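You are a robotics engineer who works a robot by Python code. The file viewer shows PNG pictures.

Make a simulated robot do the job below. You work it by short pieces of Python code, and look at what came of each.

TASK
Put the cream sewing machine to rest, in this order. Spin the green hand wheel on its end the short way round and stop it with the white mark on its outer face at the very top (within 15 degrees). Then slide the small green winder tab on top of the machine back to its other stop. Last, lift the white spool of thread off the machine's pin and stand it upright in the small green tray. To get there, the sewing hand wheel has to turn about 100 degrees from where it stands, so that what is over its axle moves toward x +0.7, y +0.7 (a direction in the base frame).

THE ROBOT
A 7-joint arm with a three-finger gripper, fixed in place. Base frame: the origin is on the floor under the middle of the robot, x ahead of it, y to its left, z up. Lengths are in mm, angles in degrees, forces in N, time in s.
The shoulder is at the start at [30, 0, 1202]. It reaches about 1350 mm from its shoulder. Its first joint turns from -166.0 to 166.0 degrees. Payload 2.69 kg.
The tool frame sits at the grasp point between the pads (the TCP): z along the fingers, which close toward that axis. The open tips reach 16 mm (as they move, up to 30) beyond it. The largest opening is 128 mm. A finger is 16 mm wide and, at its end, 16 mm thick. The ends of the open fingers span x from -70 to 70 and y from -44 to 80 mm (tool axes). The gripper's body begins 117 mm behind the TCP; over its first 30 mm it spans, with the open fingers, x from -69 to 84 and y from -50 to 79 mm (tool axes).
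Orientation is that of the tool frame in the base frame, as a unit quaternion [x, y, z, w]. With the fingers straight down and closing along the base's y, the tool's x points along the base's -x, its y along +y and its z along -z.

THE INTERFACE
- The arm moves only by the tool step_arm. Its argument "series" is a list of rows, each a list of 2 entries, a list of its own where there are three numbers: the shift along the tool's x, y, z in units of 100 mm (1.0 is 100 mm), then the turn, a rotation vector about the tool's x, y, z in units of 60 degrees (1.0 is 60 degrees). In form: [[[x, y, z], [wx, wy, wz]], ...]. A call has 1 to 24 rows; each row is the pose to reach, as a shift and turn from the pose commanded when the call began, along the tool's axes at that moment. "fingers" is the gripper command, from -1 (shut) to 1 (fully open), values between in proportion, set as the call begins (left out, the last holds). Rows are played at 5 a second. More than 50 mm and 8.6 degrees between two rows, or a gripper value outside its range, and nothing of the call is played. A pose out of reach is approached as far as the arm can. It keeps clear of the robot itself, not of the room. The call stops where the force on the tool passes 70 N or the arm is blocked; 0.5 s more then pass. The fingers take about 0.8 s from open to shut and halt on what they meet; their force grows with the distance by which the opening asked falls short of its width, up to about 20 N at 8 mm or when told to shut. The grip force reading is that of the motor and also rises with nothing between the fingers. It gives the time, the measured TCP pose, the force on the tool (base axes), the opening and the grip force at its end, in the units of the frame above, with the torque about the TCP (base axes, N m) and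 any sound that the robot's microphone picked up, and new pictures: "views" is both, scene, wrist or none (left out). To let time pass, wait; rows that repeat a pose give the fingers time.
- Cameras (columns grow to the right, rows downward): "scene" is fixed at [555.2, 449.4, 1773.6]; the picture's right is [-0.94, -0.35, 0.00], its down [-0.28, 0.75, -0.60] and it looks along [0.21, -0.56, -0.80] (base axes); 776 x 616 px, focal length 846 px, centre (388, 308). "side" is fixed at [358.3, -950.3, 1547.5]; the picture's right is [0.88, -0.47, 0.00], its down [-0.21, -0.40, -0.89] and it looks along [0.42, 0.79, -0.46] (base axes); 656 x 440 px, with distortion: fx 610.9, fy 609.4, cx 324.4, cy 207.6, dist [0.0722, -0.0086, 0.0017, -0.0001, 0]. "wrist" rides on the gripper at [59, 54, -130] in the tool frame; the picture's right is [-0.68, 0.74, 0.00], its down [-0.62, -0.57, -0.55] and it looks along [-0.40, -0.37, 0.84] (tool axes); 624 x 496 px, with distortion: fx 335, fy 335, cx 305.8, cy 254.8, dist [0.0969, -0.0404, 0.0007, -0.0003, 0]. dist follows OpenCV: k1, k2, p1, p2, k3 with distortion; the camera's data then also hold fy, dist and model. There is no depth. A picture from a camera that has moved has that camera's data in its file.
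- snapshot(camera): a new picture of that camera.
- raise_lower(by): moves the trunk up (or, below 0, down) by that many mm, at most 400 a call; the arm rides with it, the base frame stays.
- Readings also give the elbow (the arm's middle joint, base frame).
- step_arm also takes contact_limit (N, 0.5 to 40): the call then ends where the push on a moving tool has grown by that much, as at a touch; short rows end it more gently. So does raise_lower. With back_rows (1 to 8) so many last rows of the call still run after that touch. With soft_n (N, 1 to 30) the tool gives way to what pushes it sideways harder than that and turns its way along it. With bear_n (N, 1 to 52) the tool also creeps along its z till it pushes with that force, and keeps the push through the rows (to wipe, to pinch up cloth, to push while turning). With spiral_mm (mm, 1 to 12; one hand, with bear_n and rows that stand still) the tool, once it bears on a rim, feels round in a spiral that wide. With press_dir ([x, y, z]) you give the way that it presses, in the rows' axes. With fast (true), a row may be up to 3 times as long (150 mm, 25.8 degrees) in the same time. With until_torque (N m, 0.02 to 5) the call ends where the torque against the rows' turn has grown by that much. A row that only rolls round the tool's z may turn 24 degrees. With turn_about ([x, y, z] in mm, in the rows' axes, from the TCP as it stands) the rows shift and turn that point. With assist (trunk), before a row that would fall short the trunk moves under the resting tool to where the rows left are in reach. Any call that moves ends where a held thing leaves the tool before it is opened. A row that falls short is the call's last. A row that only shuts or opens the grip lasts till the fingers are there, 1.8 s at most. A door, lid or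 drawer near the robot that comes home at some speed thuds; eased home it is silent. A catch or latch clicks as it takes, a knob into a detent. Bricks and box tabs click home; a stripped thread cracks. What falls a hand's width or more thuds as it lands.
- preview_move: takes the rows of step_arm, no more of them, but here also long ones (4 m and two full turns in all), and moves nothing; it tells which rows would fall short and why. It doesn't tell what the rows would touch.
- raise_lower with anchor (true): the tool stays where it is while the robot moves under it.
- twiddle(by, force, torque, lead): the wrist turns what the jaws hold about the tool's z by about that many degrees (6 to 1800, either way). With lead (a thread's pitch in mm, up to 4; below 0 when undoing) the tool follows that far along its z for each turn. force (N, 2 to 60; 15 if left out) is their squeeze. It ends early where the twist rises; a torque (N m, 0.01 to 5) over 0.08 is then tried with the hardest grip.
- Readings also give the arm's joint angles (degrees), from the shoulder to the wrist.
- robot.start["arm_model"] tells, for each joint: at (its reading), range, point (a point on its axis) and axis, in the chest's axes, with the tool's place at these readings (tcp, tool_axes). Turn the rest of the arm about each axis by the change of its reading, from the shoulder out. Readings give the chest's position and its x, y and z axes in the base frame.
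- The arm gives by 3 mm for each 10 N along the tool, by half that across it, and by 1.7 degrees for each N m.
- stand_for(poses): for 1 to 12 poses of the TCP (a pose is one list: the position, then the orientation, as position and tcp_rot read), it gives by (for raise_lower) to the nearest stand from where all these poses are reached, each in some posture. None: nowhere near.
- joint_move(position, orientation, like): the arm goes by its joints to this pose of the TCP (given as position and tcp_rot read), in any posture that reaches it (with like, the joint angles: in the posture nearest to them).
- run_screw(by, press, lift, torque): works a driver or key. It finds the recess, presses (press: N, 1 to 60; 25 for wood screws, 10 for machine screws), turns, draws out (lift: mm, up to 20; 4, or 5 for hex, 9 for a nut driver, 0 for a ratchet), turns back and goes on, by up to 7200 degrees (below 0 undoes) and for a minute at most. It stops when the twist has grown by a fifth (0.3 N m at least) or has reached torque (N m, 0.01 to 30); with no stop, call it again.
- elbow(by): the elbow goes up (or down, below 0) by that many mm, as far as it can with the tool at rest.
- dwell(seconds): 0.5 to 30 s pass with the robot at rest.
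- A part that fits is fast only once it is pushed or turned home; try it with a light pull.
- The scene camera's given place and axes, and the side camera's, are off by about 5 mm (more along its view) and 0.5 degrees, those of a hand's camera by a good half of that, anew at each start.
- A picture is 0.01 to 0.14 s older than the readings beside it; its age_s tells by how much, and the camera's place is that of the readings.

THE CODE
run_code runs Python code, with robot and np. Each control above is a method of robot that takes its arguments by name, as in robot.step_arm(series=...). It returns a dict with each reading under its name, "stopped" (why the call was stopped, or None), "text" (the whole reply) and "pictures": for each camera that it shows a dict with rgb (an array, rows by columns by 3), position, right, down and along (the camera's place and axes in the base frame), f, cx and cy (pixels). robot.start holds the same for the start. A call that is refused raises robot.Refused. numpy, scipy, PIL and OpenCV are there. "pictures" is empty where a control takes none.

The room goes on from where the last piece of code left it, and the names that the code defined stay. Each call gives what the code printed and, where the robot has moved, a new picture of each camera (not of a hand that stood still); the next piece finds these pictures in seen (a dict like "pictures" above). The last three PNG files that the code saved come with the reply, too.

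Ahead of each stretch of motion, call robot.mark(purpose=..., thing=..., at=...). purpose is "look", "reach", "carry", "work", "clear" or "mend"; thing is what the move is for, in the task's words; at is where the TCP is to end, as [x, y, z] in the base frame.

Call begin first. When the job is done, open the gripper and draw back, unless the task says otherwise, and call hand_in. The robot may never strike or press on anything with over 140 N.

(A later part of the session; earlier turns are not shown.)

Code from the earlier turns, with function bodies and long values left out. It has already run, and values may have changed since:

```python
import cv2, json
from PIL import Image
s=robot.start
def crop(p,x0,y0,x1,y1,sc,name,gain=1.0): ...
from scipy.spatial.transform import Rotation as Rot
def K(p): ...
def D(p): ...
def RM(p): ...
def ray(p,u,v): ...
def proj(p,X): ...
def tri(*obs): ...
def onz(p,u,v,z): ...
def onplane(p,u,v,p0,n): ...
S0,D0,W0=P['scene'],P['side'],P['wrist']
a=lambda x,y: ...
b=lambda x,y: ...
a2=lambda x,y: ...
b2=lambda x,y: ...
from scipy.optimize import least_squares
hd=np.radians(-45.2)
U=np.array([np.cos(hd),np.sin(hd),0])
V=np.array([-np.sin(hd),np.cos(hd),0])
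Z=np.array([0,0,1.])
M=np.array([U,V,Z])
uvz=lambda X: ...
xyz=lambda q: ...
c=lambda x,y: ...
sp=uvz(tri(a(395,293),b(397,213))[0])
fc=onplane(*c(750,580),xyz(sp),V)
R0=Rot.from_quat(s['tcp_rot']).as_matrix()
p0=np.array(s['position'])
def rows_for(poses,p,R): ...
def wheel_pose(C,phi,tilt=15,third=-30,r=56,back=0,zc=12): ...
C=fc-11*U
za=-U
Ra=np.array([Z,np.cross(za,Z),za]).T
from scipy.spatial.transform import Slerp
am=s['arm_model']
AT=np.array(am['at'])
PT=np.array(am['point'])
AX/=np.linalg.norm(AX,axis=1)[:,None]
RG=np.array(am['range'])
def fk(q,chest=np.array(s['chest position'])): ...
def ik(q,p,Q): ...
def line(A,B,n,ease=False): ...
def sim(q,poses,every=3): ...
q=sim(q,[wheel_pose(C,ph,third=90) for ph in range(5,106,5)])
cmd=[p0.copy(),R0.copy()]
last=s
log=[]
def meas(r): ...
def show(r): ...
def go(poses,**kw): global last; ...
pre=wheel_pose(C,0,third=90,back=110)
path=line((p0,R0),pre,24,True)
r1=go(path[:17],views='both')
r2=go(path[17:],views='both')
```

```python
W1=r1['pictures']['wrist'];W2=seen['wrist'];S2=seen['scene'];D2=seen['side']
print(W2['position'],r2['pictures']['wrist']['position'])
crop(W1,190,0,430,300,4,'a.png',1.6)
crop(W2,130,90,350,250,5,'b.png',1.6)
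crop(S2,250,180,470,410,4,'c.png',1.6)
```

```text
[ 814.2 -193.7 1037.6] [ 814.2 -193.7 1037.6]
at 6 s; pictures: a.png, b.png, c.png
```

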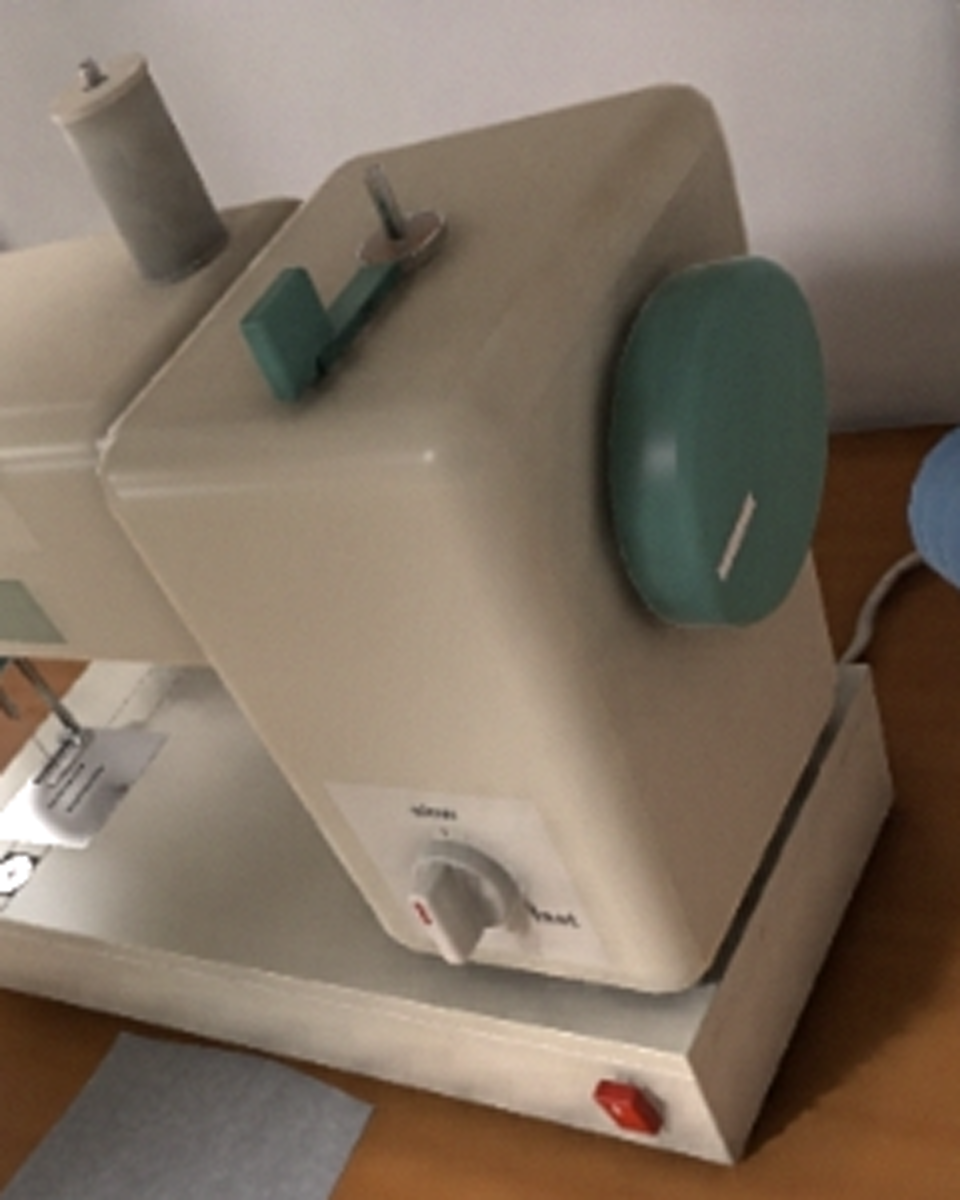

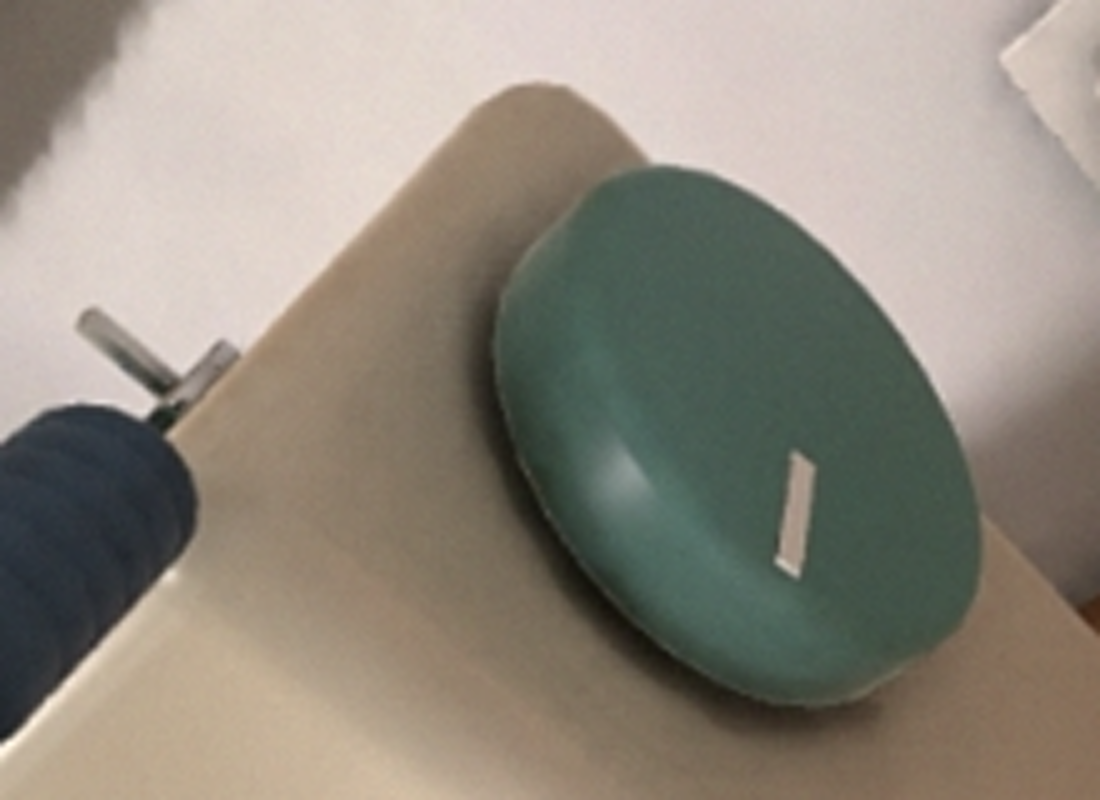

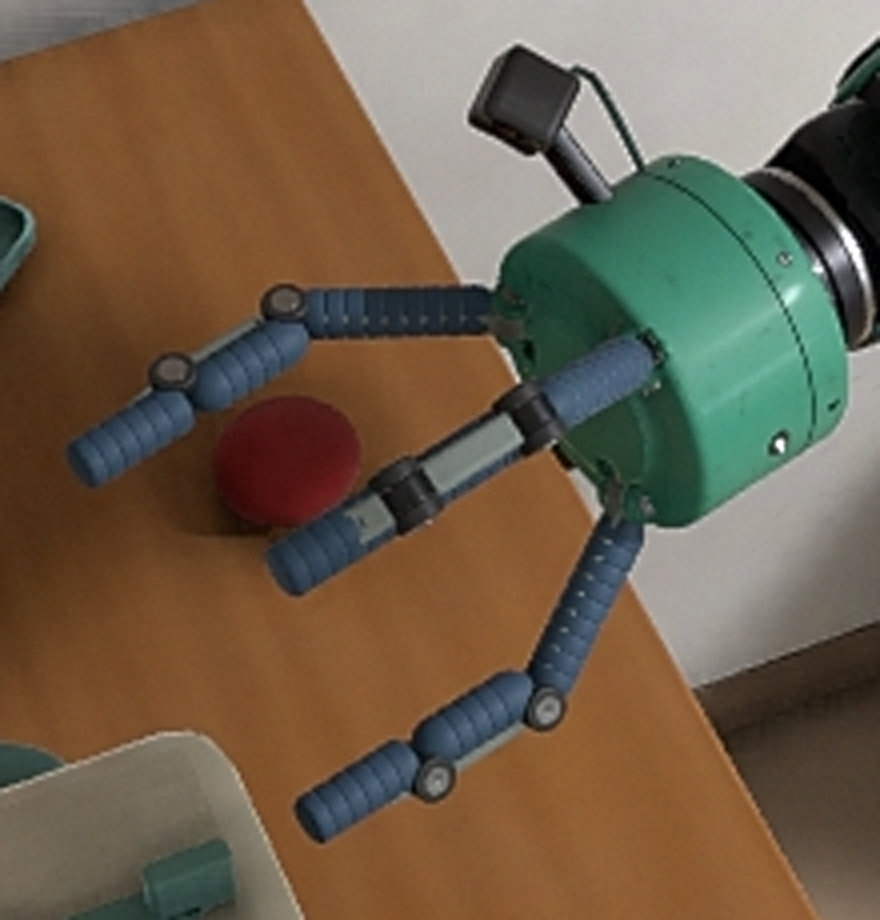

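```python
def mk(p,x0,y0,sc): return lambda x,y:(p,x0+(x+.5)/sc-.5,y0+(y+.5)/sc-.5)
for p_,k_ in ((S0,'scene'),(S2,'scene'),(D0,'side'),(D2,'side'),(W0,'wrist'),(W1,'wrist'),(W2,'wrist')): p_['cam']=k_
w1=mk(W1,190,0,4);w2=mk(W2,130,90,5);s2=mk(S2,250,180,4);d2x=mk(D0,0,0,2);s11=mk(S0,225,380,11)
feat={
 'spindle':[s11(258,360),c(323,138),w1(374,168),w2(86,317)],
 'pin':[a(422,594),b(204,108),w1(87,63)],
 'mark_in':[c(735,630),w1(751,496),w2(804,459)],
 'mark_out':[c(699,714),w1(722,577),w2(788,571)],
 'base_bot':[b(474,961),w1(733,1163),(W2,425.5,419.5)],
 'base_top':[b(472,822),w1(689,1055),(W2,379,381.5)],
 'base_back':[b(599,617),w1(864,664),(W2,383.5,236)],
 'ball':[a2(811,475),b2(158,344)],
 'tcorner':[(S0,322.5,175),(W0,414.5,251)],
 'box1':[(S0,122,316),(D0,397,195)],
 'tray':[a2(287,270),b2(584,243)],
}
def tip(ang,r=72,z=16): return np.array([r*np.cos(np.radians(ang)),r*np.sin(np.radians(ang)),z])
p2,R2=meas(r2)
known=[(s2(84,464),p2+R2@tip(90)),(s2(285,573),p2+R2@tip(-30)),(s2(312,819),p2+R2@tip(210)),
       (b(265,126),p0+R0@tip(90)),(b(171,385),p0+R0@tip(-30)),(d2x(712,340),p0+R0@tip(210))]
CI={'scene':0,'side':6,'wrist':12}
def corr(p,x=None,cam=None):
    x=CX if x is None else x
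    i=CI[cam or p['cam']];q=dict(p);R=RM(p)
    q['position']=np.array(p['position'])+R.T@x[i:i+3]
    q['right'],q['down'],q['along']=Rot.from_rotvec(np.radians(x[i+3:i+6])).as_matrix()@R
    return q
sig=np.array([4,4,7,.4,.4,.4]*2+[2,2,3,.25,.25,.25])
def ba():
    names=list(feat)
    def res(x):
        out=list(x[:18]/sig)
        for j,n in enumerate(names):
            for p,u,v in feat[n]: out+=list((proj(corr(p,x),x[18+3*j:21+3*j])[0]-[u,v])/0.6)
        for (p,u,v),X in known: out+=list((proj(corr(p,x),X)[0]-[u,v])/1.0)
        return np.array(out)
    x0=np.r_[np.zeros(18),np.concatenate([tri(*feat[n])[0] for n in names])]
    o=least_squares(res,x0);cov=np.linalg.inv(o.jac.T@o.jac)
    print('cost',o.cost,len(o.fun)-len(x0));print(o.x[:18].reshape(3,6));print(o.fun[18:].round(1))
    for j,n in enumerate(names): print(n,uvz(o.x[18+3*j:21+3*j]),np.sqrt(np.diag(M@cov[18+3*j:21+3*j,18+3*j:21+3*j]@M.T)))
    return o.x[:18],{n:o.x[18+3*j:21+3*j] for j,n in enumerate(names)}
CX,PTS=ba()
def overlay(p,curves,box,sc,name,gain=1.5):
    x0,y0,x1,y1=box
    im=cv2.resize(np.clip(p['rgb'][y0:y1,x0:x1]*gain,0,255).astype(np.uint8),None,fx=sc,fy=sc,interpolation=cv2.INTER_CUBIC)
    for cu in curves:
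        for u,v in proj(p,cu):
            if abs(u)<5000 and abs(v)<5000: cv2.circle(im,(int(round((u-x0+.5)*sc-.5)),int(round((v-y0+.5)*sc-.5))),1,(255,255,0),-1)
    Image.fromarray(im).save(name)
th=np.linspace(0,2*np.pi,48,endpoint=False)
circ=lambda c_,e1,e2,r:np.array(c_)+r*(np.outer(np.cos(th),e1)+np.outer(np.sin(th),e2))
overlay(corr(W0),[circ(p0+R0@tip(an,z=z_),R0[:,0],R0[:,1],8) for an in (90,-30,210) for z_ in (13,0)],(90,80,490,400),3,'a.png',1.2)
```

```text
cost 11.92559054893847 39
[[ 2.69  3.5   1.12 -0.05  0.07  0.48]
 [-2.6   1.11  1.73  0.02 -0.39 -0.13]
 [ 0.45  2.44  1.29 -0.21 -0.44 -0.1 ]]
[ 0.2  0.1  0.3  0.4  0.1 -0.5  0.   0.2 -0.1 -0.1 -0.1 -0.8 -0.   0.4
  0.1  0.1  0.1 -0.1 -0.1  0.1  0.3 -0.7 -0.2  0.2  0.1  0.1 -0.4 -0.2
  0.2 -0.4  0.1  0.2  0.5  0.9  0.2  0.4 -0.5 -0.3 -0.5  0.4  1.9 -0.3
 -1.1  0.7  0.   0.   0.  -0.  -0.4 -0.5 -0.3 -1.   0.1  0.2  0.3 -0.3
 -0.  -0.  -0.   0.   0.2  0.5  0.2 -0.  -0.1  0.2  0.3  0.4  0.2 -0.2
 -1.2  0.1]
spindle [ 500.35  664.81 1058.29] [0.94 1.   1.25]
pin [ 407.79  684.51 1087.75] [1.09 1.25 1.4 ]
mark_in [584.78 649.77 975.52] [1.15 2.16 1.42]
mark_out [586.3  623.88 972.1 ] [1.16 2.03 1.44]
base_bot [557.9  575.36 758.2 ] [1.75 2.19 3.33]
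base_top [560.25 573.72 828.62] [1.74 2.17 2.82]
base_back [554.49 764.26 819.23] [2.59 5.9  4.17]
ball [821.18 484.01 774.56] [1.45 1.45 1.87]
tcorner [1073.75  387.68  760.22] [3.8  1.73 4.68]
box1 [732.58 754.83 975.23] [1.48 1.39 1.72]
tray [969.41 603.28 765.4 ] [1.79 1.81 2.26]
at 6 s; pictures: a.png
```

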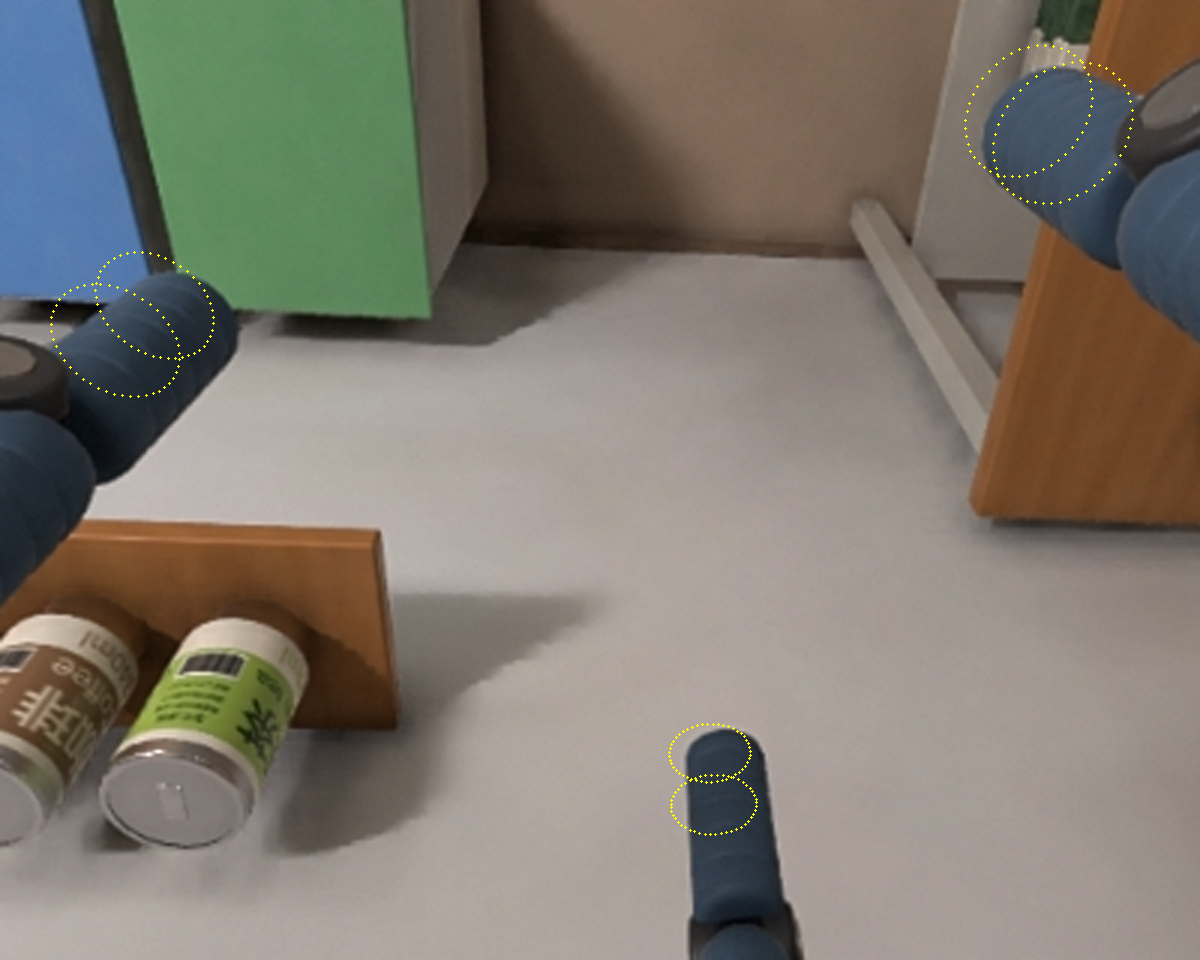

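```python
from scipy.ndimage import map_coordinates, gaussian_filter
def snap(o,rng=2.0):
    p,u,v=o;im=p['rgb'].astype(float)
    if '_g' not in p:
        p['_g']=[(gaussian_filter(im[...,k],0.8,order=(0,1)),gaussian_filter(im[...,k],0.8,order=(1,0))) for k in range(3)]
    def G(us,vs): return np.array([[map_coordinates(g,[vs,us],order=1) for g in gg] for gg in p['_g']])
    uu,vv=np.meshgrid(np.arange(-2,3)+u,np.arange(-2,3)+v);g=G(uu.ravel(),vv.ravel())
    T=np.einsum('cin,cjn->ij',g,g);n=np.linalg.eigh(T)[1][:,1]
    t=np.linspace(-rng,rng,41);g=G(u+t*n[0],v+t*n[1]);m=(np.einsum('cin,i->cn',g,n)**2).sum(0)
    w=np.clip(m-0.6*m.max(),0,None);tt=(w*t).sum()/w.sum()
    return p,u+tt*n[0],v+tt*n[1]
def sd_cyl(X,c_,ax,R,h,e):
    d=X-c_;z=d@ax;r=np.linalg.norm(d-np.outer(z,ax),axis=1)
    q=np.c_[r-(R-e),np.abs(z)-(h-e)]
    return np.linalg.norm(np.clip(q,0,None),axis=1)+np.minimum(q.max(1),0)-e
def sil(p,u,v,c_,ax,R,h,e):
    o,d=ray(p,u,v);t0=(c_-o)@d;L=R+h;t=t0+np.linspace(-L,L,400)
    return sd_cyl(o+np.outer(t,d),c_,ax,R,h,e).min()/t0*p['f']
w0=mk(W0,90,80,3)
fing={-30:[(110,305),(150,278),(225,358),(170,425),(215,288)],90:[(1105,80),(1020,198),(1070,238),(1010,88)],210:[(687,770),(691,880),(765,765),(779,880),(724,729)]}
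fing={k:[snap(w0(*q_)) for q_ in v] for k,v in fing.items()}
wpts=[snap(w2(*q_),1.5) for q_ in [(620,175),(680,166),(760,205),(840,285),(910,380),(965,480),(980,570),(960,630),(900,672),(810,706),(720,680),(620,600),(535,485),(497,360),(520,265),(570,212)]]
wpts+=[snap(w1(*q_),1.5) for q_ in [(770,262),(810,320),(826,410),(820,510),(785,595),(740,626),(690,626),(640,590),(612,490),(618,370),(660,285),(710,264)]]
wpts+=[snap(a(*q_),1.5) for q_ in [(205,192),(245,148),(310,113),(380,100),(440,108)]]
wpts+=[snap(c(*q_),1.2) for q_ in [(710,360),(800,410),(815,540),(690,798)]]
def ba2():
    names=list(feat);n0=18+3*len(names)
    def res(x):
        out=list(x[:18]/sig)
        for j,n in enumerate(names):
            for p,u,v in feat[n]: out+=list((proj(corr(p,x),x[18+3*j:21+3*j])[0]-[u,v])/0.6)
        for (p,u,v),X in known: out+=list((proj(corr(p,x),X)[0]-[u,v])/1.0)
        cu,cv,cz,R,h,e,fr,fz=x[n0:]
        for an,os_ in fing.items():
            for p,u,v in os_: out.append(sil(corr(p,x),u,v,p0+R0@tip(an,z=fz-20),R0[:,2],fr,20,4)/1.0)
        for p,u,v in wpts: out.append(sil(corr(p,x),u,v,xyz([cu,cv,cz]),U,R,h,e)/0.6)
        out+=[(e-4)/2,(fz-16)/1]
        for n in('mark_in','mark_out'):
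            j=names.index(n);out.append((U@x[18+3*j:21+3*j]-(cu+h+0.4))/0.5)
        return np.array(out)
    x0=np.r_[CX,np.concatenate([tri(*feat[n])[0] for n in names]),573,664,979,41,12,4,7.7,16]
    o=least_squares(res,x0,diff_step=None,x_scale=1.0);cov=np.linalg.inv(o.jac.T@o.jac)
    print('cost',o.cost,len(o.fun)-len(x0));print(o.x[:18].reshape(3,6));print(o.fun[18:].round(1))
    for j,n in enumerate(names): print(n,uvz(o.x[18+3*j:21+3*j]))
    print('wheel',o.x[n0:],np.sqrt(np.diag(cov))[n0:])
    return o.x[:18],{n:o.x[18+3*j:21+3*j] for j,n in enumerate(names)},o.x[n0:]
CX,PTS,WH=ba2()
C=xyz(WH[:3])
for n in('mark_in','mark_out'):
    d=uvz(PTS[n]-C);print(n,d,np.degrees(np.arctan2(d[1],d[2])))
d=uvz(PTS['mark_out']-PTS['mark_in']);print(np.degrees(np.arctan2(d[1],d[2])))
cs=[circ(C+U*k*(WH[4]-WH[5]),V,Z,WH[3]) for k in(-1,1)]+[circ(C+U*WH[4],V,Z,WH[3]-WH[5]),[C+U*WH[4]]]
overlay(corr(W2),cs,(200,100,350,250),6,'a.png')
```

```text
cost 28.68804003533898 86
[[ 2.54  1.26  4.19  0.08  0.06  0.15]
 [-2.37  3.62  0.86 -0.22 -0.36 -0.3 ]
 [-2.84  1.56 -1.02 -0.39 -0.57 -0.29]]
[ 0.  -0.2  0.1  0.1  0.3 -0.6 -0.1  0.7 -0.  -0.1 -0.1 -0.9  0.1  0.4
 -0.  -0.1  0.5 -0.2 -0.2  0.3 -0.3 -1.  -0.2 -0.6  0.3  0.7 -0.2  0.1
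  0.5  0.2 -0.2 -0.   0.4  1.2  0.4  0.8 -0.8 -0.5 -0.2  1.   2.  -0.4
 -1.4  0.6 -0.  -0.  -0.1  0.  -0.3 -0.3 -0.2 -0.6  0.   0.   0.1 -0.
 -0.1 -0.1 -0.1  0.1 -0.2  1.2  0.1  0.6  0.2  0.7  0.4  0.9  0.4 -0.1
 -1.3  0.1  0.1 -1.1  0.6 -0.3  0.1  0.3  0.4 -0.3  0.  -0.1 -0.   0.3
  0.1 -0.1 -0.3  0.7  1.  -1.5 -2.   0.6  0.4  0.7 -0.8  0.  -0.4 -0.4
 -0.3  0.1  1.4 -0.3 -0.5  0.2  0.8  0.7  0.4  0.8 -0.8  0.4  0.3  0.4
  0.2 -0.5  0.3 -0.2  0.  -0.4 -0.5 -0.6 -0.3 -0.5  0.4 -0.1 -0.4  0.
  0.6]
spindle [ 500.04  664.71 1062.13]
pin [ 407.86  684.46 1091.81]
mark_in [584.31 649.64 978.95]
mark_out [584.58 625.29 974.73]
base_bot [557.45 574.24 762.35]
base_top [559.52 573.02 832.12]
base_back [553.36 766.49 820.92]
ball [819.65 484.16 776.45]
tcorner [1071.24  386.73  760.58]
box1 [732.09 753.37 978.37]
tray [967.79 602.27 767.76]
wheel [571.89 663.98 981.71  41.49  12.01   3.9    7.81  15.61] [0.47 0.81 0.32 0.25 0.53 1.12 0.15 0.74]
mark_in [ 12.41 -14.34  -2.76] -100.88515062973117
mark_out [ 12.69 -38.69  -6.98] -100.22960600998368
-99.84237430550155
at 6 s; pictures: a.png
```

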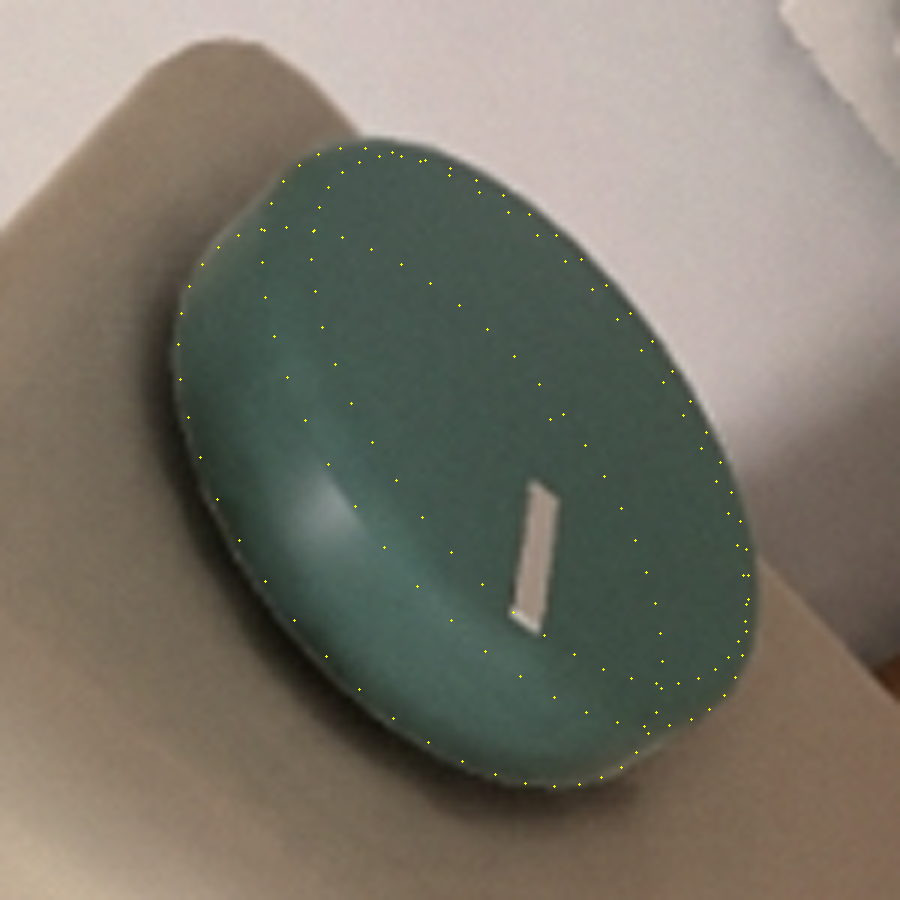

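```python
fo=lambda w:float(np.clip(w/64-1,-1,1))
CG=C+2.5*U
G=lambda ph,back=0,r=57:wheel_pose(CG,ph,third=90,r=r,back=back)
cmd[0]=meas(r2)[0]
r3=go(line(tuple(cmd),G(0),10,True),fingers=fo(110),contact_limit=8)
```

```text
stop None | t 10.8 uvz [603.69 659.72 980.9 ] F uvz [ 1.06 -0.63 -0.6 ] M uvz [-0.04  0.01  0.02] w 110.0 ff 0.1 q [15.9, 48.0, 26.1, 79.1, 102.6, 83.4, 26.1] chest [0.7, 0.4, 1201.9]
    joints allow a turn about the tool's z of: [140.0, -200.0]
   err [-1.34 -0.04 -0.81] [-0.36 -0.07 -0.07]
at 11 s; pictures: scene, wrist, side
```

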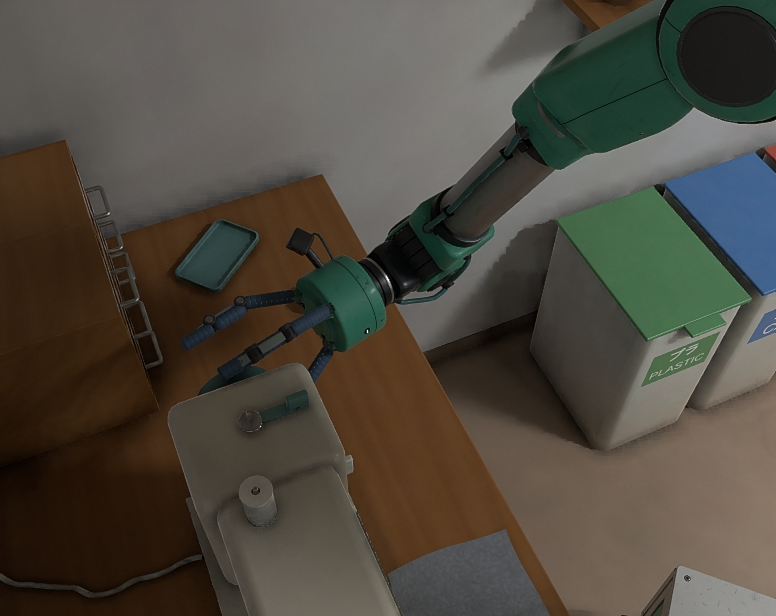

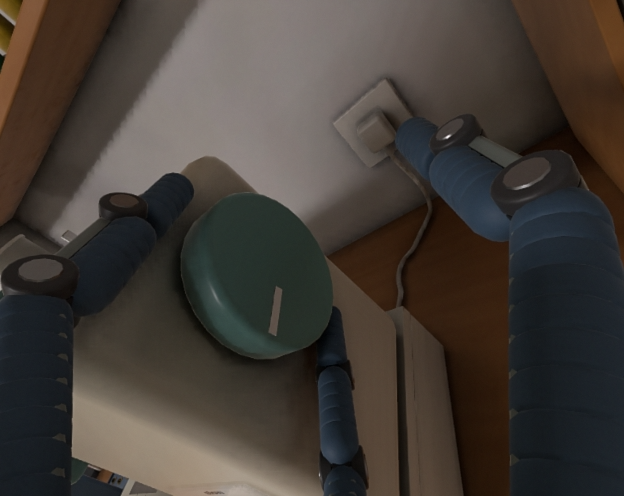

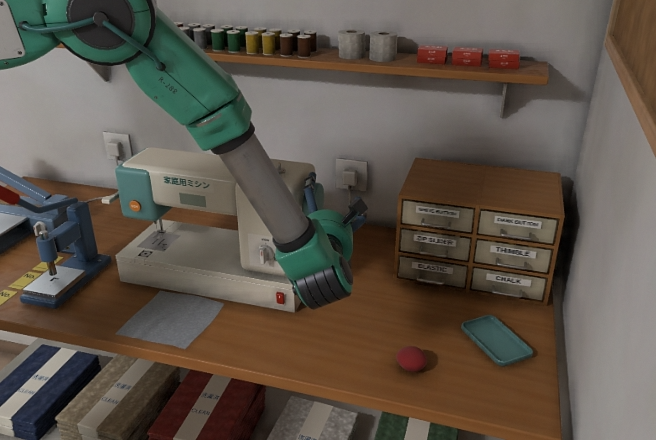

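```python
W3=seen['wrist'];W3['cam']='wrist';S3=seen['scene'];S3['cam']='scene'
p3,R3=meas(r3)
fs=[circ(p3+R3@tip(an,r=63,z=z_),R3[:,0],R3[:,1],7.8) for an in (90,-30,210) for z_ in (19,)]
overlay(corr(W3),cs+fs,(130,100,450,400),3,'a.png',1.8)
overlay(corr(S3),cs+fs,(160,280,350,430),5,'b.png',1.6)
```

```text
at 11 s; pictures: a.png, b.png
```

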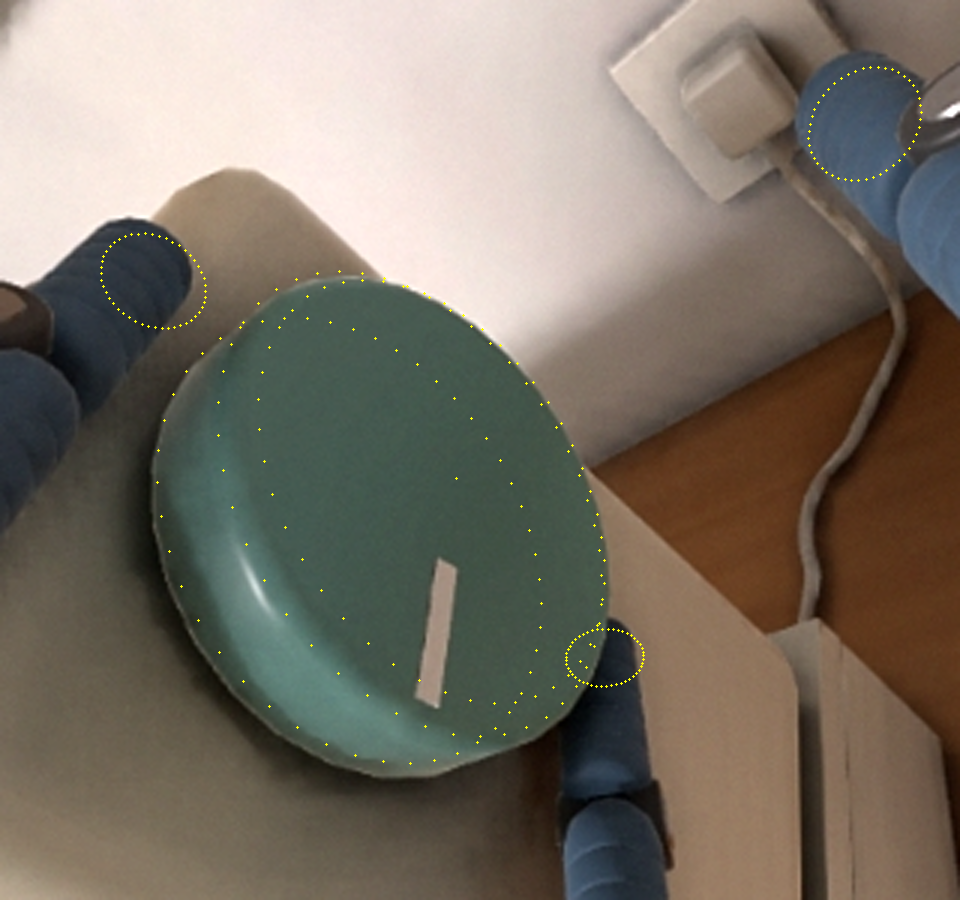

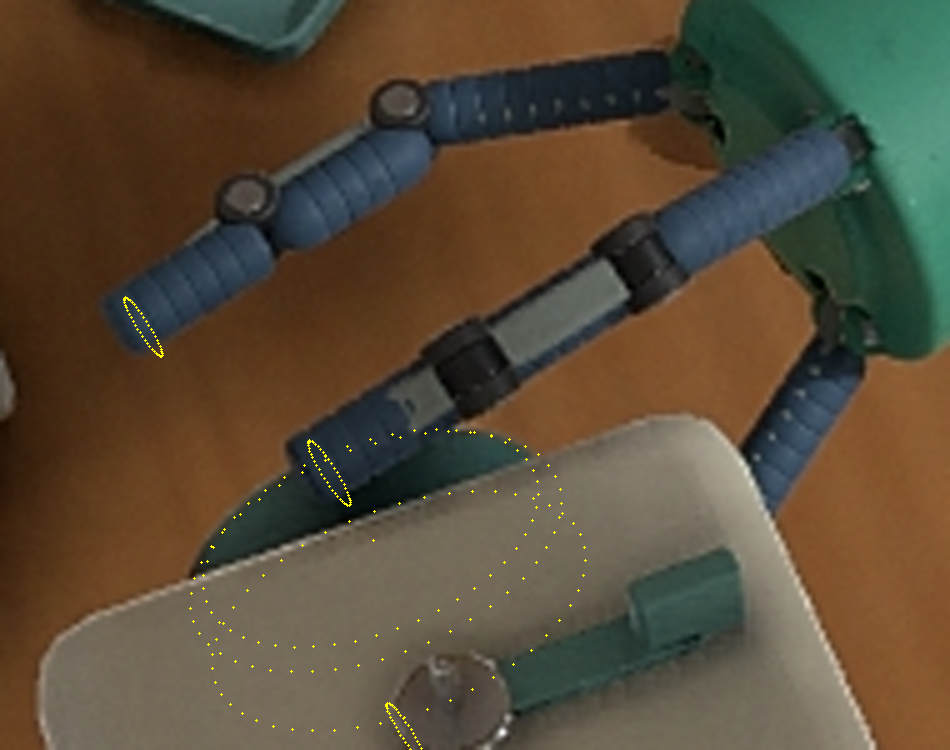

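```python
w3=mk(W3,130,100,3)
wpts+=[snap(w3(*q_),1.5) for q_ in [(270,300),(350,276),(450,310),(540,400),(595,510),(607,600),(575,700),(500,753),(410,778),(300,745),(200,640),(153,500),(180,388),(225,345)]]
feat['mark_in'].append(w3(448,564));feat['mark_out'].append(w3(428,701));feat['base_back'].append(w3(822,620))
CX,PTS,WH=ba2()
C=xyz(WH[:3]);CG=C+2.5*U
for n in('mark_in','mark_out'):
    d=uvz(PTS[n]-C);print(n,d,np.degrees(np.arctan2(d[1],d[2])))
print(uvz(G(0)[0]))
r4=go([G(0)]*5,fingers=fo(88))
```

```text
cost 50.37184683850779 106
[[ 4.33  2.49  8.59 -0.06  0.18  0.4 ]
 [-2.79  2.42  4.44 -0.13 -0.39 -0.14]
 [-2.9   0.18 -0.42 -0.01 -0.6  -0.29]]
[-0.1 -0.2  0.3  0.3  0.6 -1.1 -0.3  1.2 -0.1 -0.1 -0.  -0.4 -0.   0.2
 -0.1  0.2  0.7  0.  -0.5  1.1 -0.1 -0.5 -0.4 -1.5  0.1 -2.1 -0.1  0.3
  0.6  0.9 -0.5 -0.3  0.5 -0.7  0.1  0.4  0.3  0.7  0.5 -0.  -0.5  0.
  0.4  0.8  2.   1.4 -2.   0.8 -0.2 -0.9  0.1  0.1  0.2 -0.1 -0.7 -0.8
 -0.5 -1.5 -0.  -0.  -0.1  0.1 -0.  -0.1 -0.1  0.1 -0.5  1.6 -0.3  1.3
 -0.3  1.8  0.3  0.5  0.1 -0.1 -0.8  0.2 -0.2 -1.3  0.9 -0.3  0.5  0.1
  0.4 -0.4  0.4 -0.3 -0.1  0.3  0.2 -0.3  0.3  1.3  1.4 -1.2 -1.8  0.8
  0.4  0.3 -1.5 -0.7 -1.1 -1.  -0.7  0.2  1.8  0.1 -0.2  0.1  0.7  0.8
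  0.5  0.9 -0.7  0.7  0.7  0.9  0.8 -0.2  1.3  0.1 -0.2 -1.  -1.4 -0.
 -0.1 -0.3  0.3  0.1 -1.2  0.  -0.2  0.3 -0.5  0.2  1.2  0.2 -0.2 -0.2
  0.6  1.3 -2.6 -0.  -0.   0.4  0. ]
spindle [ 500.91  663.17 1061.03]
pin [ 409.01  682.49 1090.1 ]
mark_in [585.26 647.   979.07]
mark_out [585.09 624.34 974.99]
base_bot [558.6  572.56 763.72]
base_top [560.66 571.51 833.28]
base_back [559.91 750.05 830.6 ]
ball [820.28 484.14 777.57]
tcorner [1074.99  387.61  759.87]
box1 [731.75 752.45 978.02]
tray [967.7  602.52 768.7 ]
wheel [572.79 661.5  981.52  41.    11.88   3.99   7.83  15.96] [0.37 0.58 0.27 0.18 0.42 0.81 0.15 0.69]
mark_in [ 12.47 -14.5   -2.45] -99.57719630989163
mark_out [ 12.3  -37.15  -6.53] -99.97305057203278
[605.93 657.28 981.52]
stop None | t 11.8 uvz [602.07 656.96 980.5 ] F uvz [-2.26 -0.15 -4.6 ] M uvz [ 0.01 -0.01 -0.05] w 97.1 ff 19.0 q [16.0, 48.1, 26.2, 79.2, 102.4, 83.5, 25.9] chest [0.8, 0.6, 1201.8]
    mean force: [-1.78, 0.94, -3.41]
    joints allow a turn about the tool's z of: [150.0, -200.0]
   err [-3.85 -0.33 -1.02] [-0.43 -0.05  0.11]
at 12 s; pictures: scene, wrist, side
```

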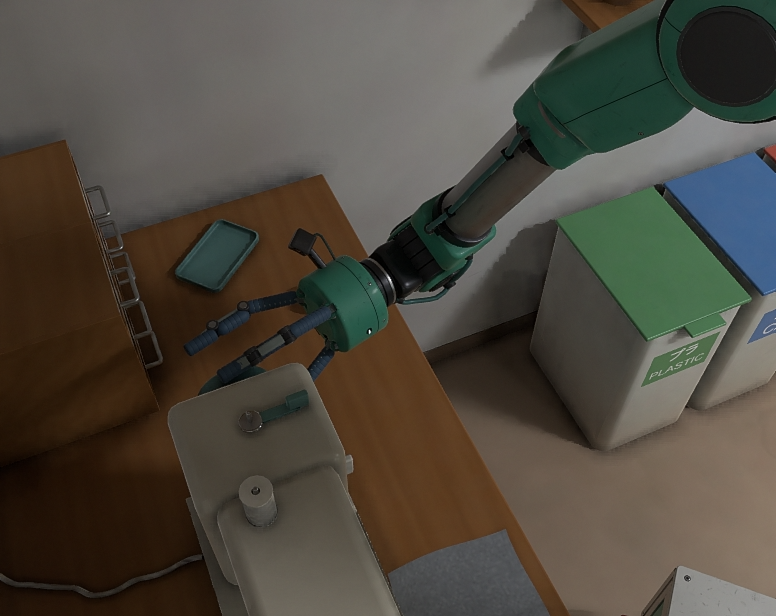

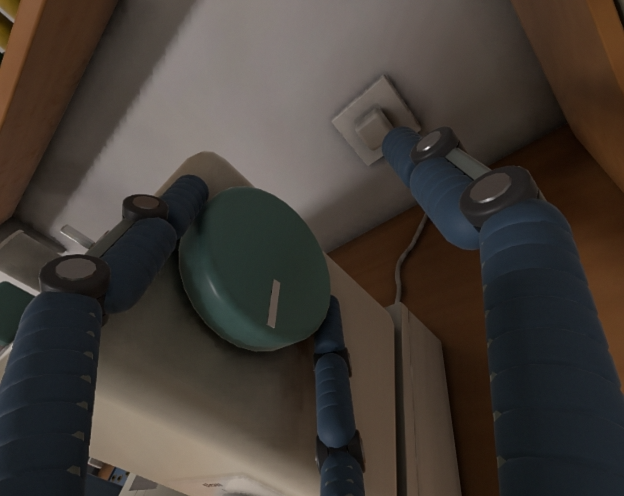

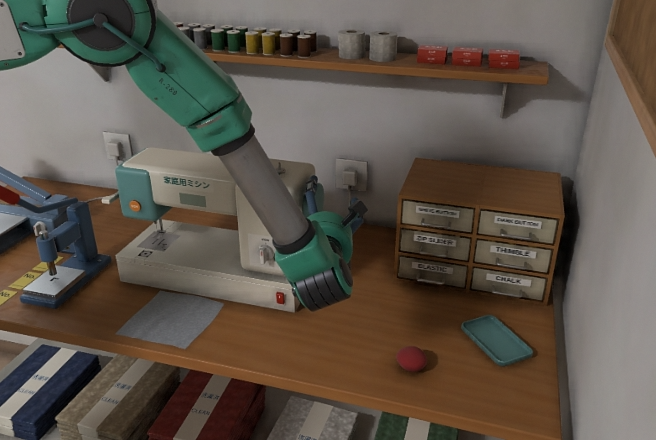

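```python
W4=seen['wrist'];W4['cam']='wrist'
CG=xyz([574.3,662.0,980.8])
robot.mark(purpose='work',thing='green hand wheel',at=list(map(float,G(100)[0])))
tt=np.arange(1,25)/24;ph=100*(0.5*tt+0.5*(3*tt**2-2*tt**3))
poses=[G(x) for x in ph]
print(robot.preview_move(series=rows_for(poses,*cmd))['text'])
r5=go(poses,contact_limit=25)
```

```text
every row is in reach
stop None | t 17.2 uvz [604.74 663.9  985.1 ] F uvz [ 1.78 -4.73 -1.  ] M uvz [-0.03  0.04 -0.04] w 97.1 ff 19.2 q [-1.3, 56.2, 1.7, 61.7, 3.9, 78.1, 136.2] chest [1.0, 0.7, 1201.9]
    joints allow a turn about the tool's z of: [30.0, -300.0]
   err [-0.2   1.16  0.15] [-0.23 -0.15  0.3 ]
at 17 s; pictures: scene, wrist, side
```

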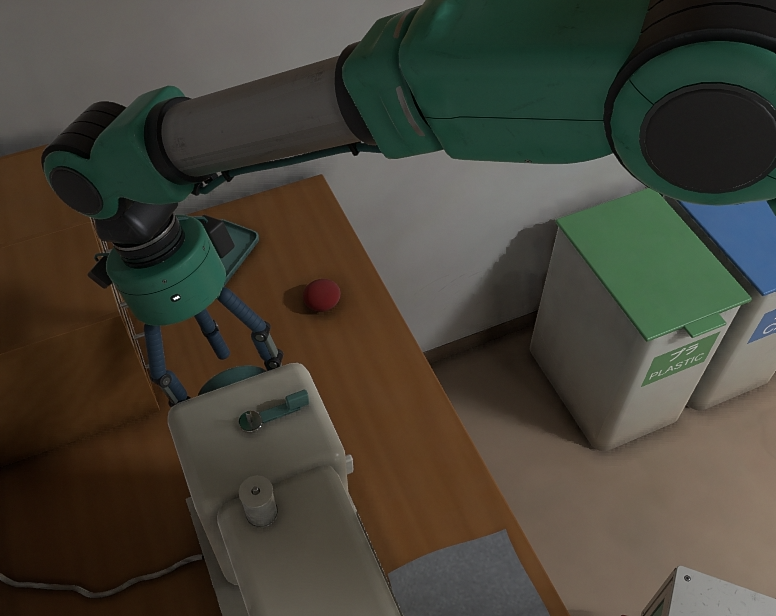

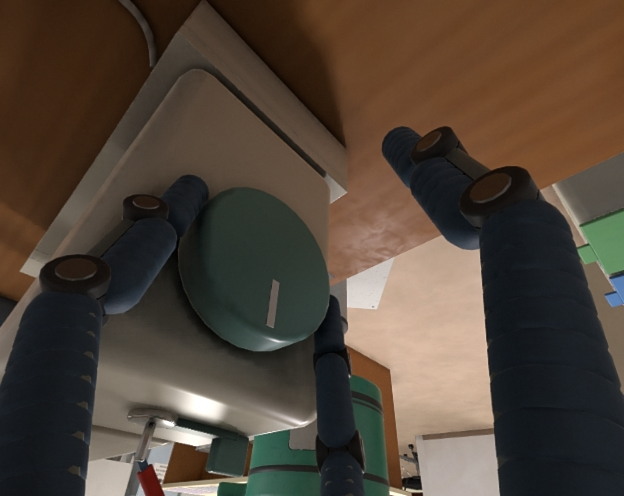

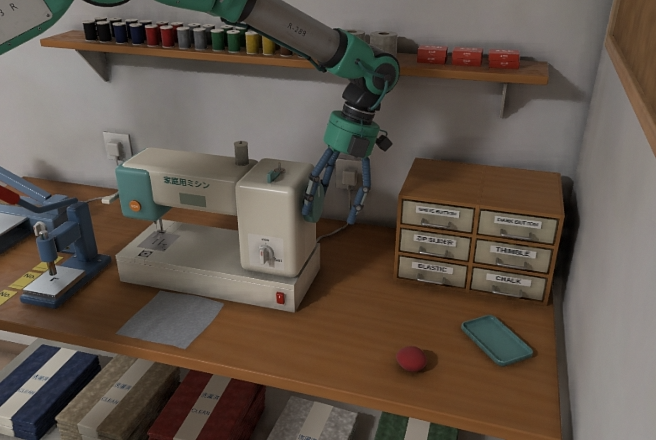

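```python
W5=seen['wrist'];W5['cam']='wrist';D5=seen['side'];D5['cam']='side'
fcen=C+U*12.3
e1=onplane(corr(W5),275.5,281,fcen,U);e2=onplane(corr(W5),270.7,326.5,fcen,U)
d=uvz(e2-e1);print(uvz(e1),uvz(e2),'mark angle',np.degrees(np.arctan2(d[1],d[2])))
co=lambda o:(corr(o[0]),o[1],o[2])
tc=lambda *os_:(lambda r:(uvz(r[0]),r[1]))(tri(*[co(o) for o in os_]))
print('tab top front',tc(s11(890,128),w1(250,322),c(210,265)))
print('tab top back',tc(s11(685,205),w1(295,270),c(238,230)))
print('disc',tc(s11(280,447),w1(402,238)))
crop(W5,110,390,280,496,6,'a.png',1.6)
crop(D5,220,125,310,195,11,'b.png',1.4)
crop(W1,195,5,315,110,9,'c.png',1.7)
```

```text
[585.09 664.99 996.79] [ 585.09  664.25 1019.55] mark angle -1.8736489817559656
tab top front (array([ 500.88,  603.98, 1060.45]), [0.8, 1.3, 0.5])
tab top back (array([ 500.25,  623.29, 1059.87]), [1.2, 0.1, 1.1])
disc (array([ 501.1 ,  662.88, 1044.8 ]), [0.4, 0.4])
at 17 s; pictures: a.png, b.png, c.png
```

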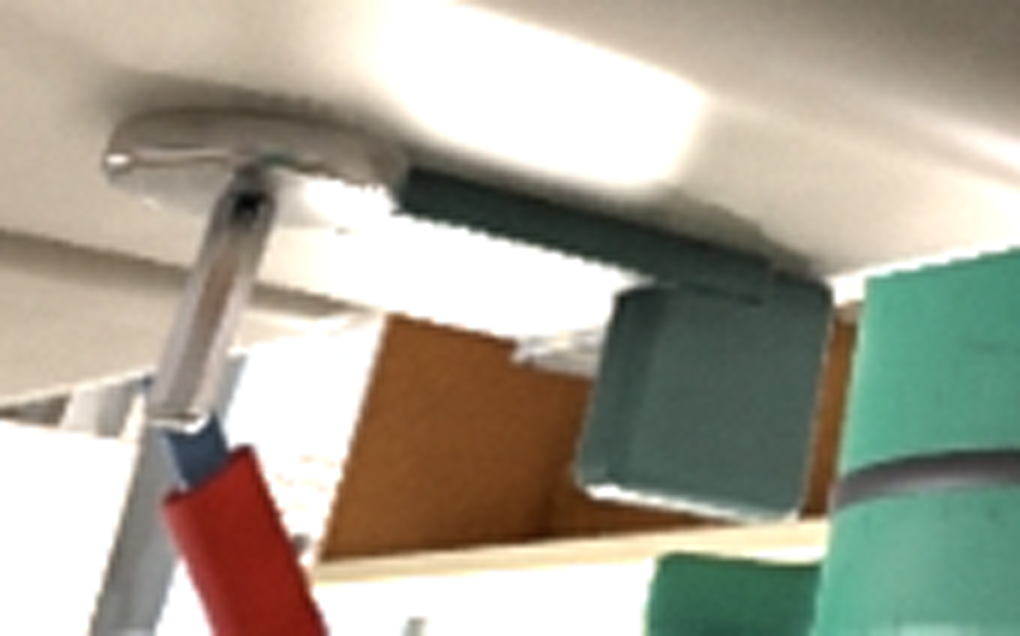

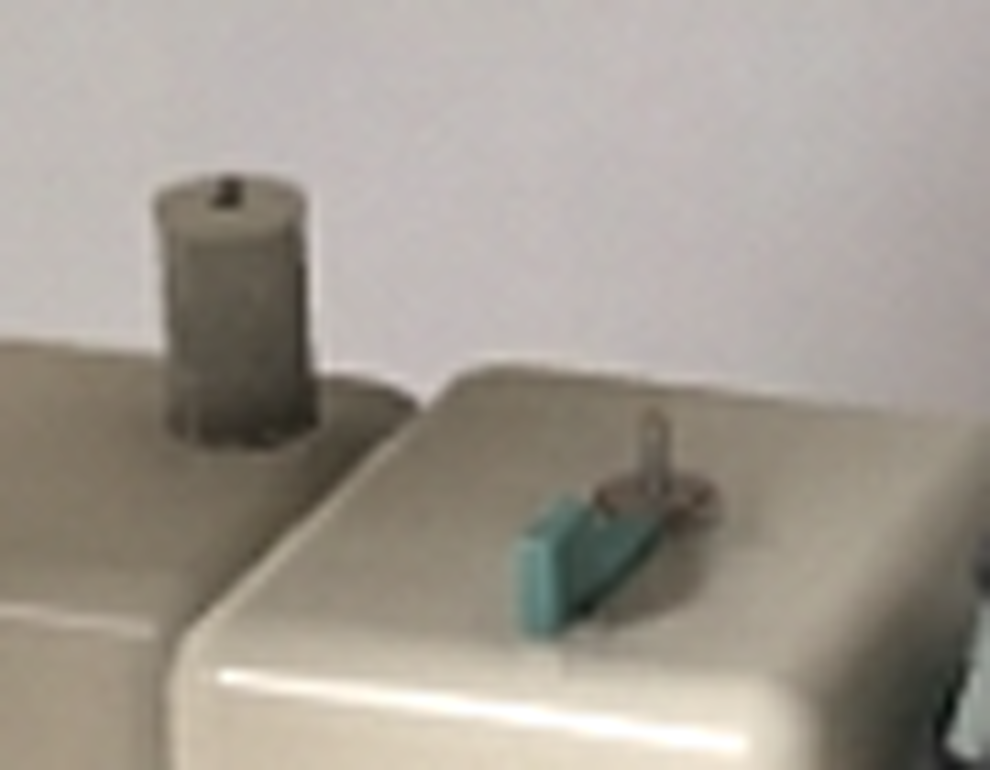

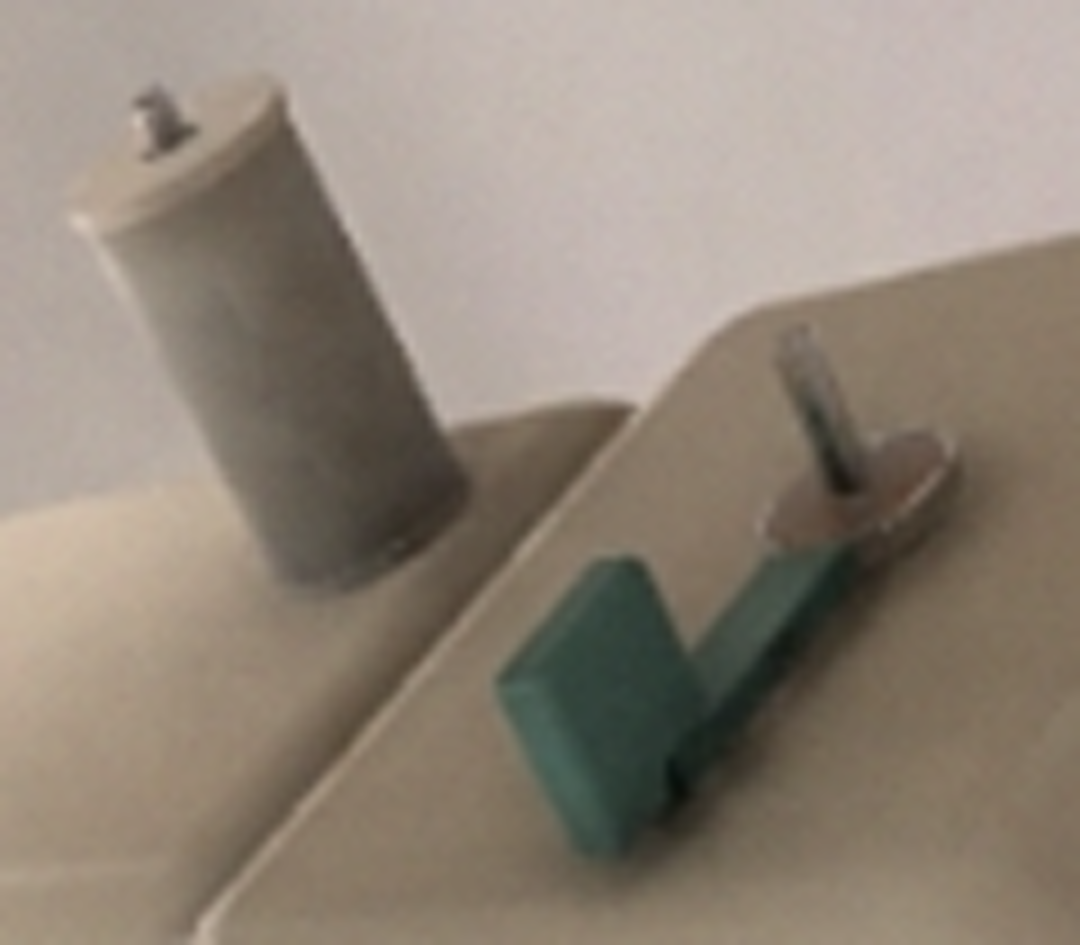

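```python
RD=np.array([V,U,-Z]).T
def bez(ps,t):
    ps=[np.array(p,float) for p in ps]
    while len(ps)>1: ps=[x*(1-t)+y*t for x,y in zip(ps[:-1],ps[1:])]
    return ps[0]
ss=lambda t:(lambda x:3*x*x-2*x**3)(float(np.clip(t,0,1)))
ez=lambda t:0.5*t+0.5*ss(t)
pa,Ra=cmd[0].copy(),cmd[1].copy()
hover=xyz([481,614,1106])
ctrl=[pa,pa-Ra[:,2]*130,xyz([555,640,1150]),hover]
sl=Slerp([0,1],Rot.from_matrix([Ra,RD]))
n=16
path=[(bez(ctrl,ez(i/n)),sl(ss((ez(i/n)-0.12)/0.8)).as_matrix()) for i in range(1,n+1)]
for i,(p,R) in enumerate(path): print(i,uvz(p).round(0),[uvz(p+R@tip(an,r=63,z=25 if i<5 else 30)).round(0) for an in(-30,210)])
print(robot.preview_move(series=rows_for(path,*cmd))['text'])
ok=all(not(uvz(p+R@tip(an,r=63,z=30))[0]<567 and uvz(p+R@tip(an,r=63,z=30))[2]<1070) for p,R in path[1:] for an in(-30,210));print(ok)
if ok:
    robot.mark(purpose='clear',thing='green hand wheel',at=list(map(float,path[5][0])))
    go([(pa,Ra)],fingers=fo(110))
    if last['gripper_width']>105:
        r6=go(path[:6],views='wrist')
        robot.mark(purpose='reach',thing='green winder tab',at=list(map(float,xyz([481,614,1076]))))
        r7=go(path[6:],fingers=fo(60))
        Image.fromarray(r6['pictures']['wrist']['rgb']).save('a.png')
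```

```text
0 [608. 665. 998.] [array([571., 716., 973.]), array([571., 608., 992.])]
1 [ 611.  667. 1014.] [array([574., 718., 989.]), array([ 574.,  610., 1008.])]
2 [ 613.  668. 1032.] [array([ 576.,  719., 1007.]), array([ 576.,  612., 1026.])]
3 [ 612.  669. 1050.] [array([ 575.,  720., 1025.]), array([ 575.,  612., 1043.])]
4 [ 609.  668. 1068.] [array([ 573.,  719., 1042.]), array([ 572.,  611., 1059.])]
5 [ 603.  665. 1084.] [array([ 566.,  716., 1053.]), array([ 566.,  608., 1069.])]
6 [ 594.  661. 1097.] [array([ 558.,  713., 1067.]), array([ 558.,  604., 1080.])]
7 [ 583.  656. 1108.] [array([ 548.,  708., 1078.]), array([ 548.,  600., 1088.])]
8 [ 570.  650. 1116.] [array([ 536.,  703., 1086.]), array([ 536.,  594., 1093.])]
9 [ 556.  644. 1121.] [array([ 523.,  698., 1091.]), array([ 522.,  588., 1096.])]
10 [ 541.  638. 1123.] [array([ 509.,  692., 1093.]), array([ 508.,  582., 1096.])]
11 [ 526.  631. 1122.] [array([ 494.,  686., 1092.]), array([ 494.,  577., 1093.])]
12 [ 512.  626. 1119.] [array([ 481.,  680., 1089.]), array([ 481.,  571., 1090.])]
13 [ 500.  621. 1115.] [array([ 468.,  675., 1085.]), array([ 468.,  566., 1085.])]
14 [ 489.  617. 1111.] [array([ 458.,  672., 1081.]), array([ 458.,  562., 1081.])]
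15 [ 481.  614. 1106.] [array([ 450.,  669., 1076.]), array([ 450.,  559., 1076.])]
every row is in reach
False
at 19 s; pictures: scene, wrist, side
```

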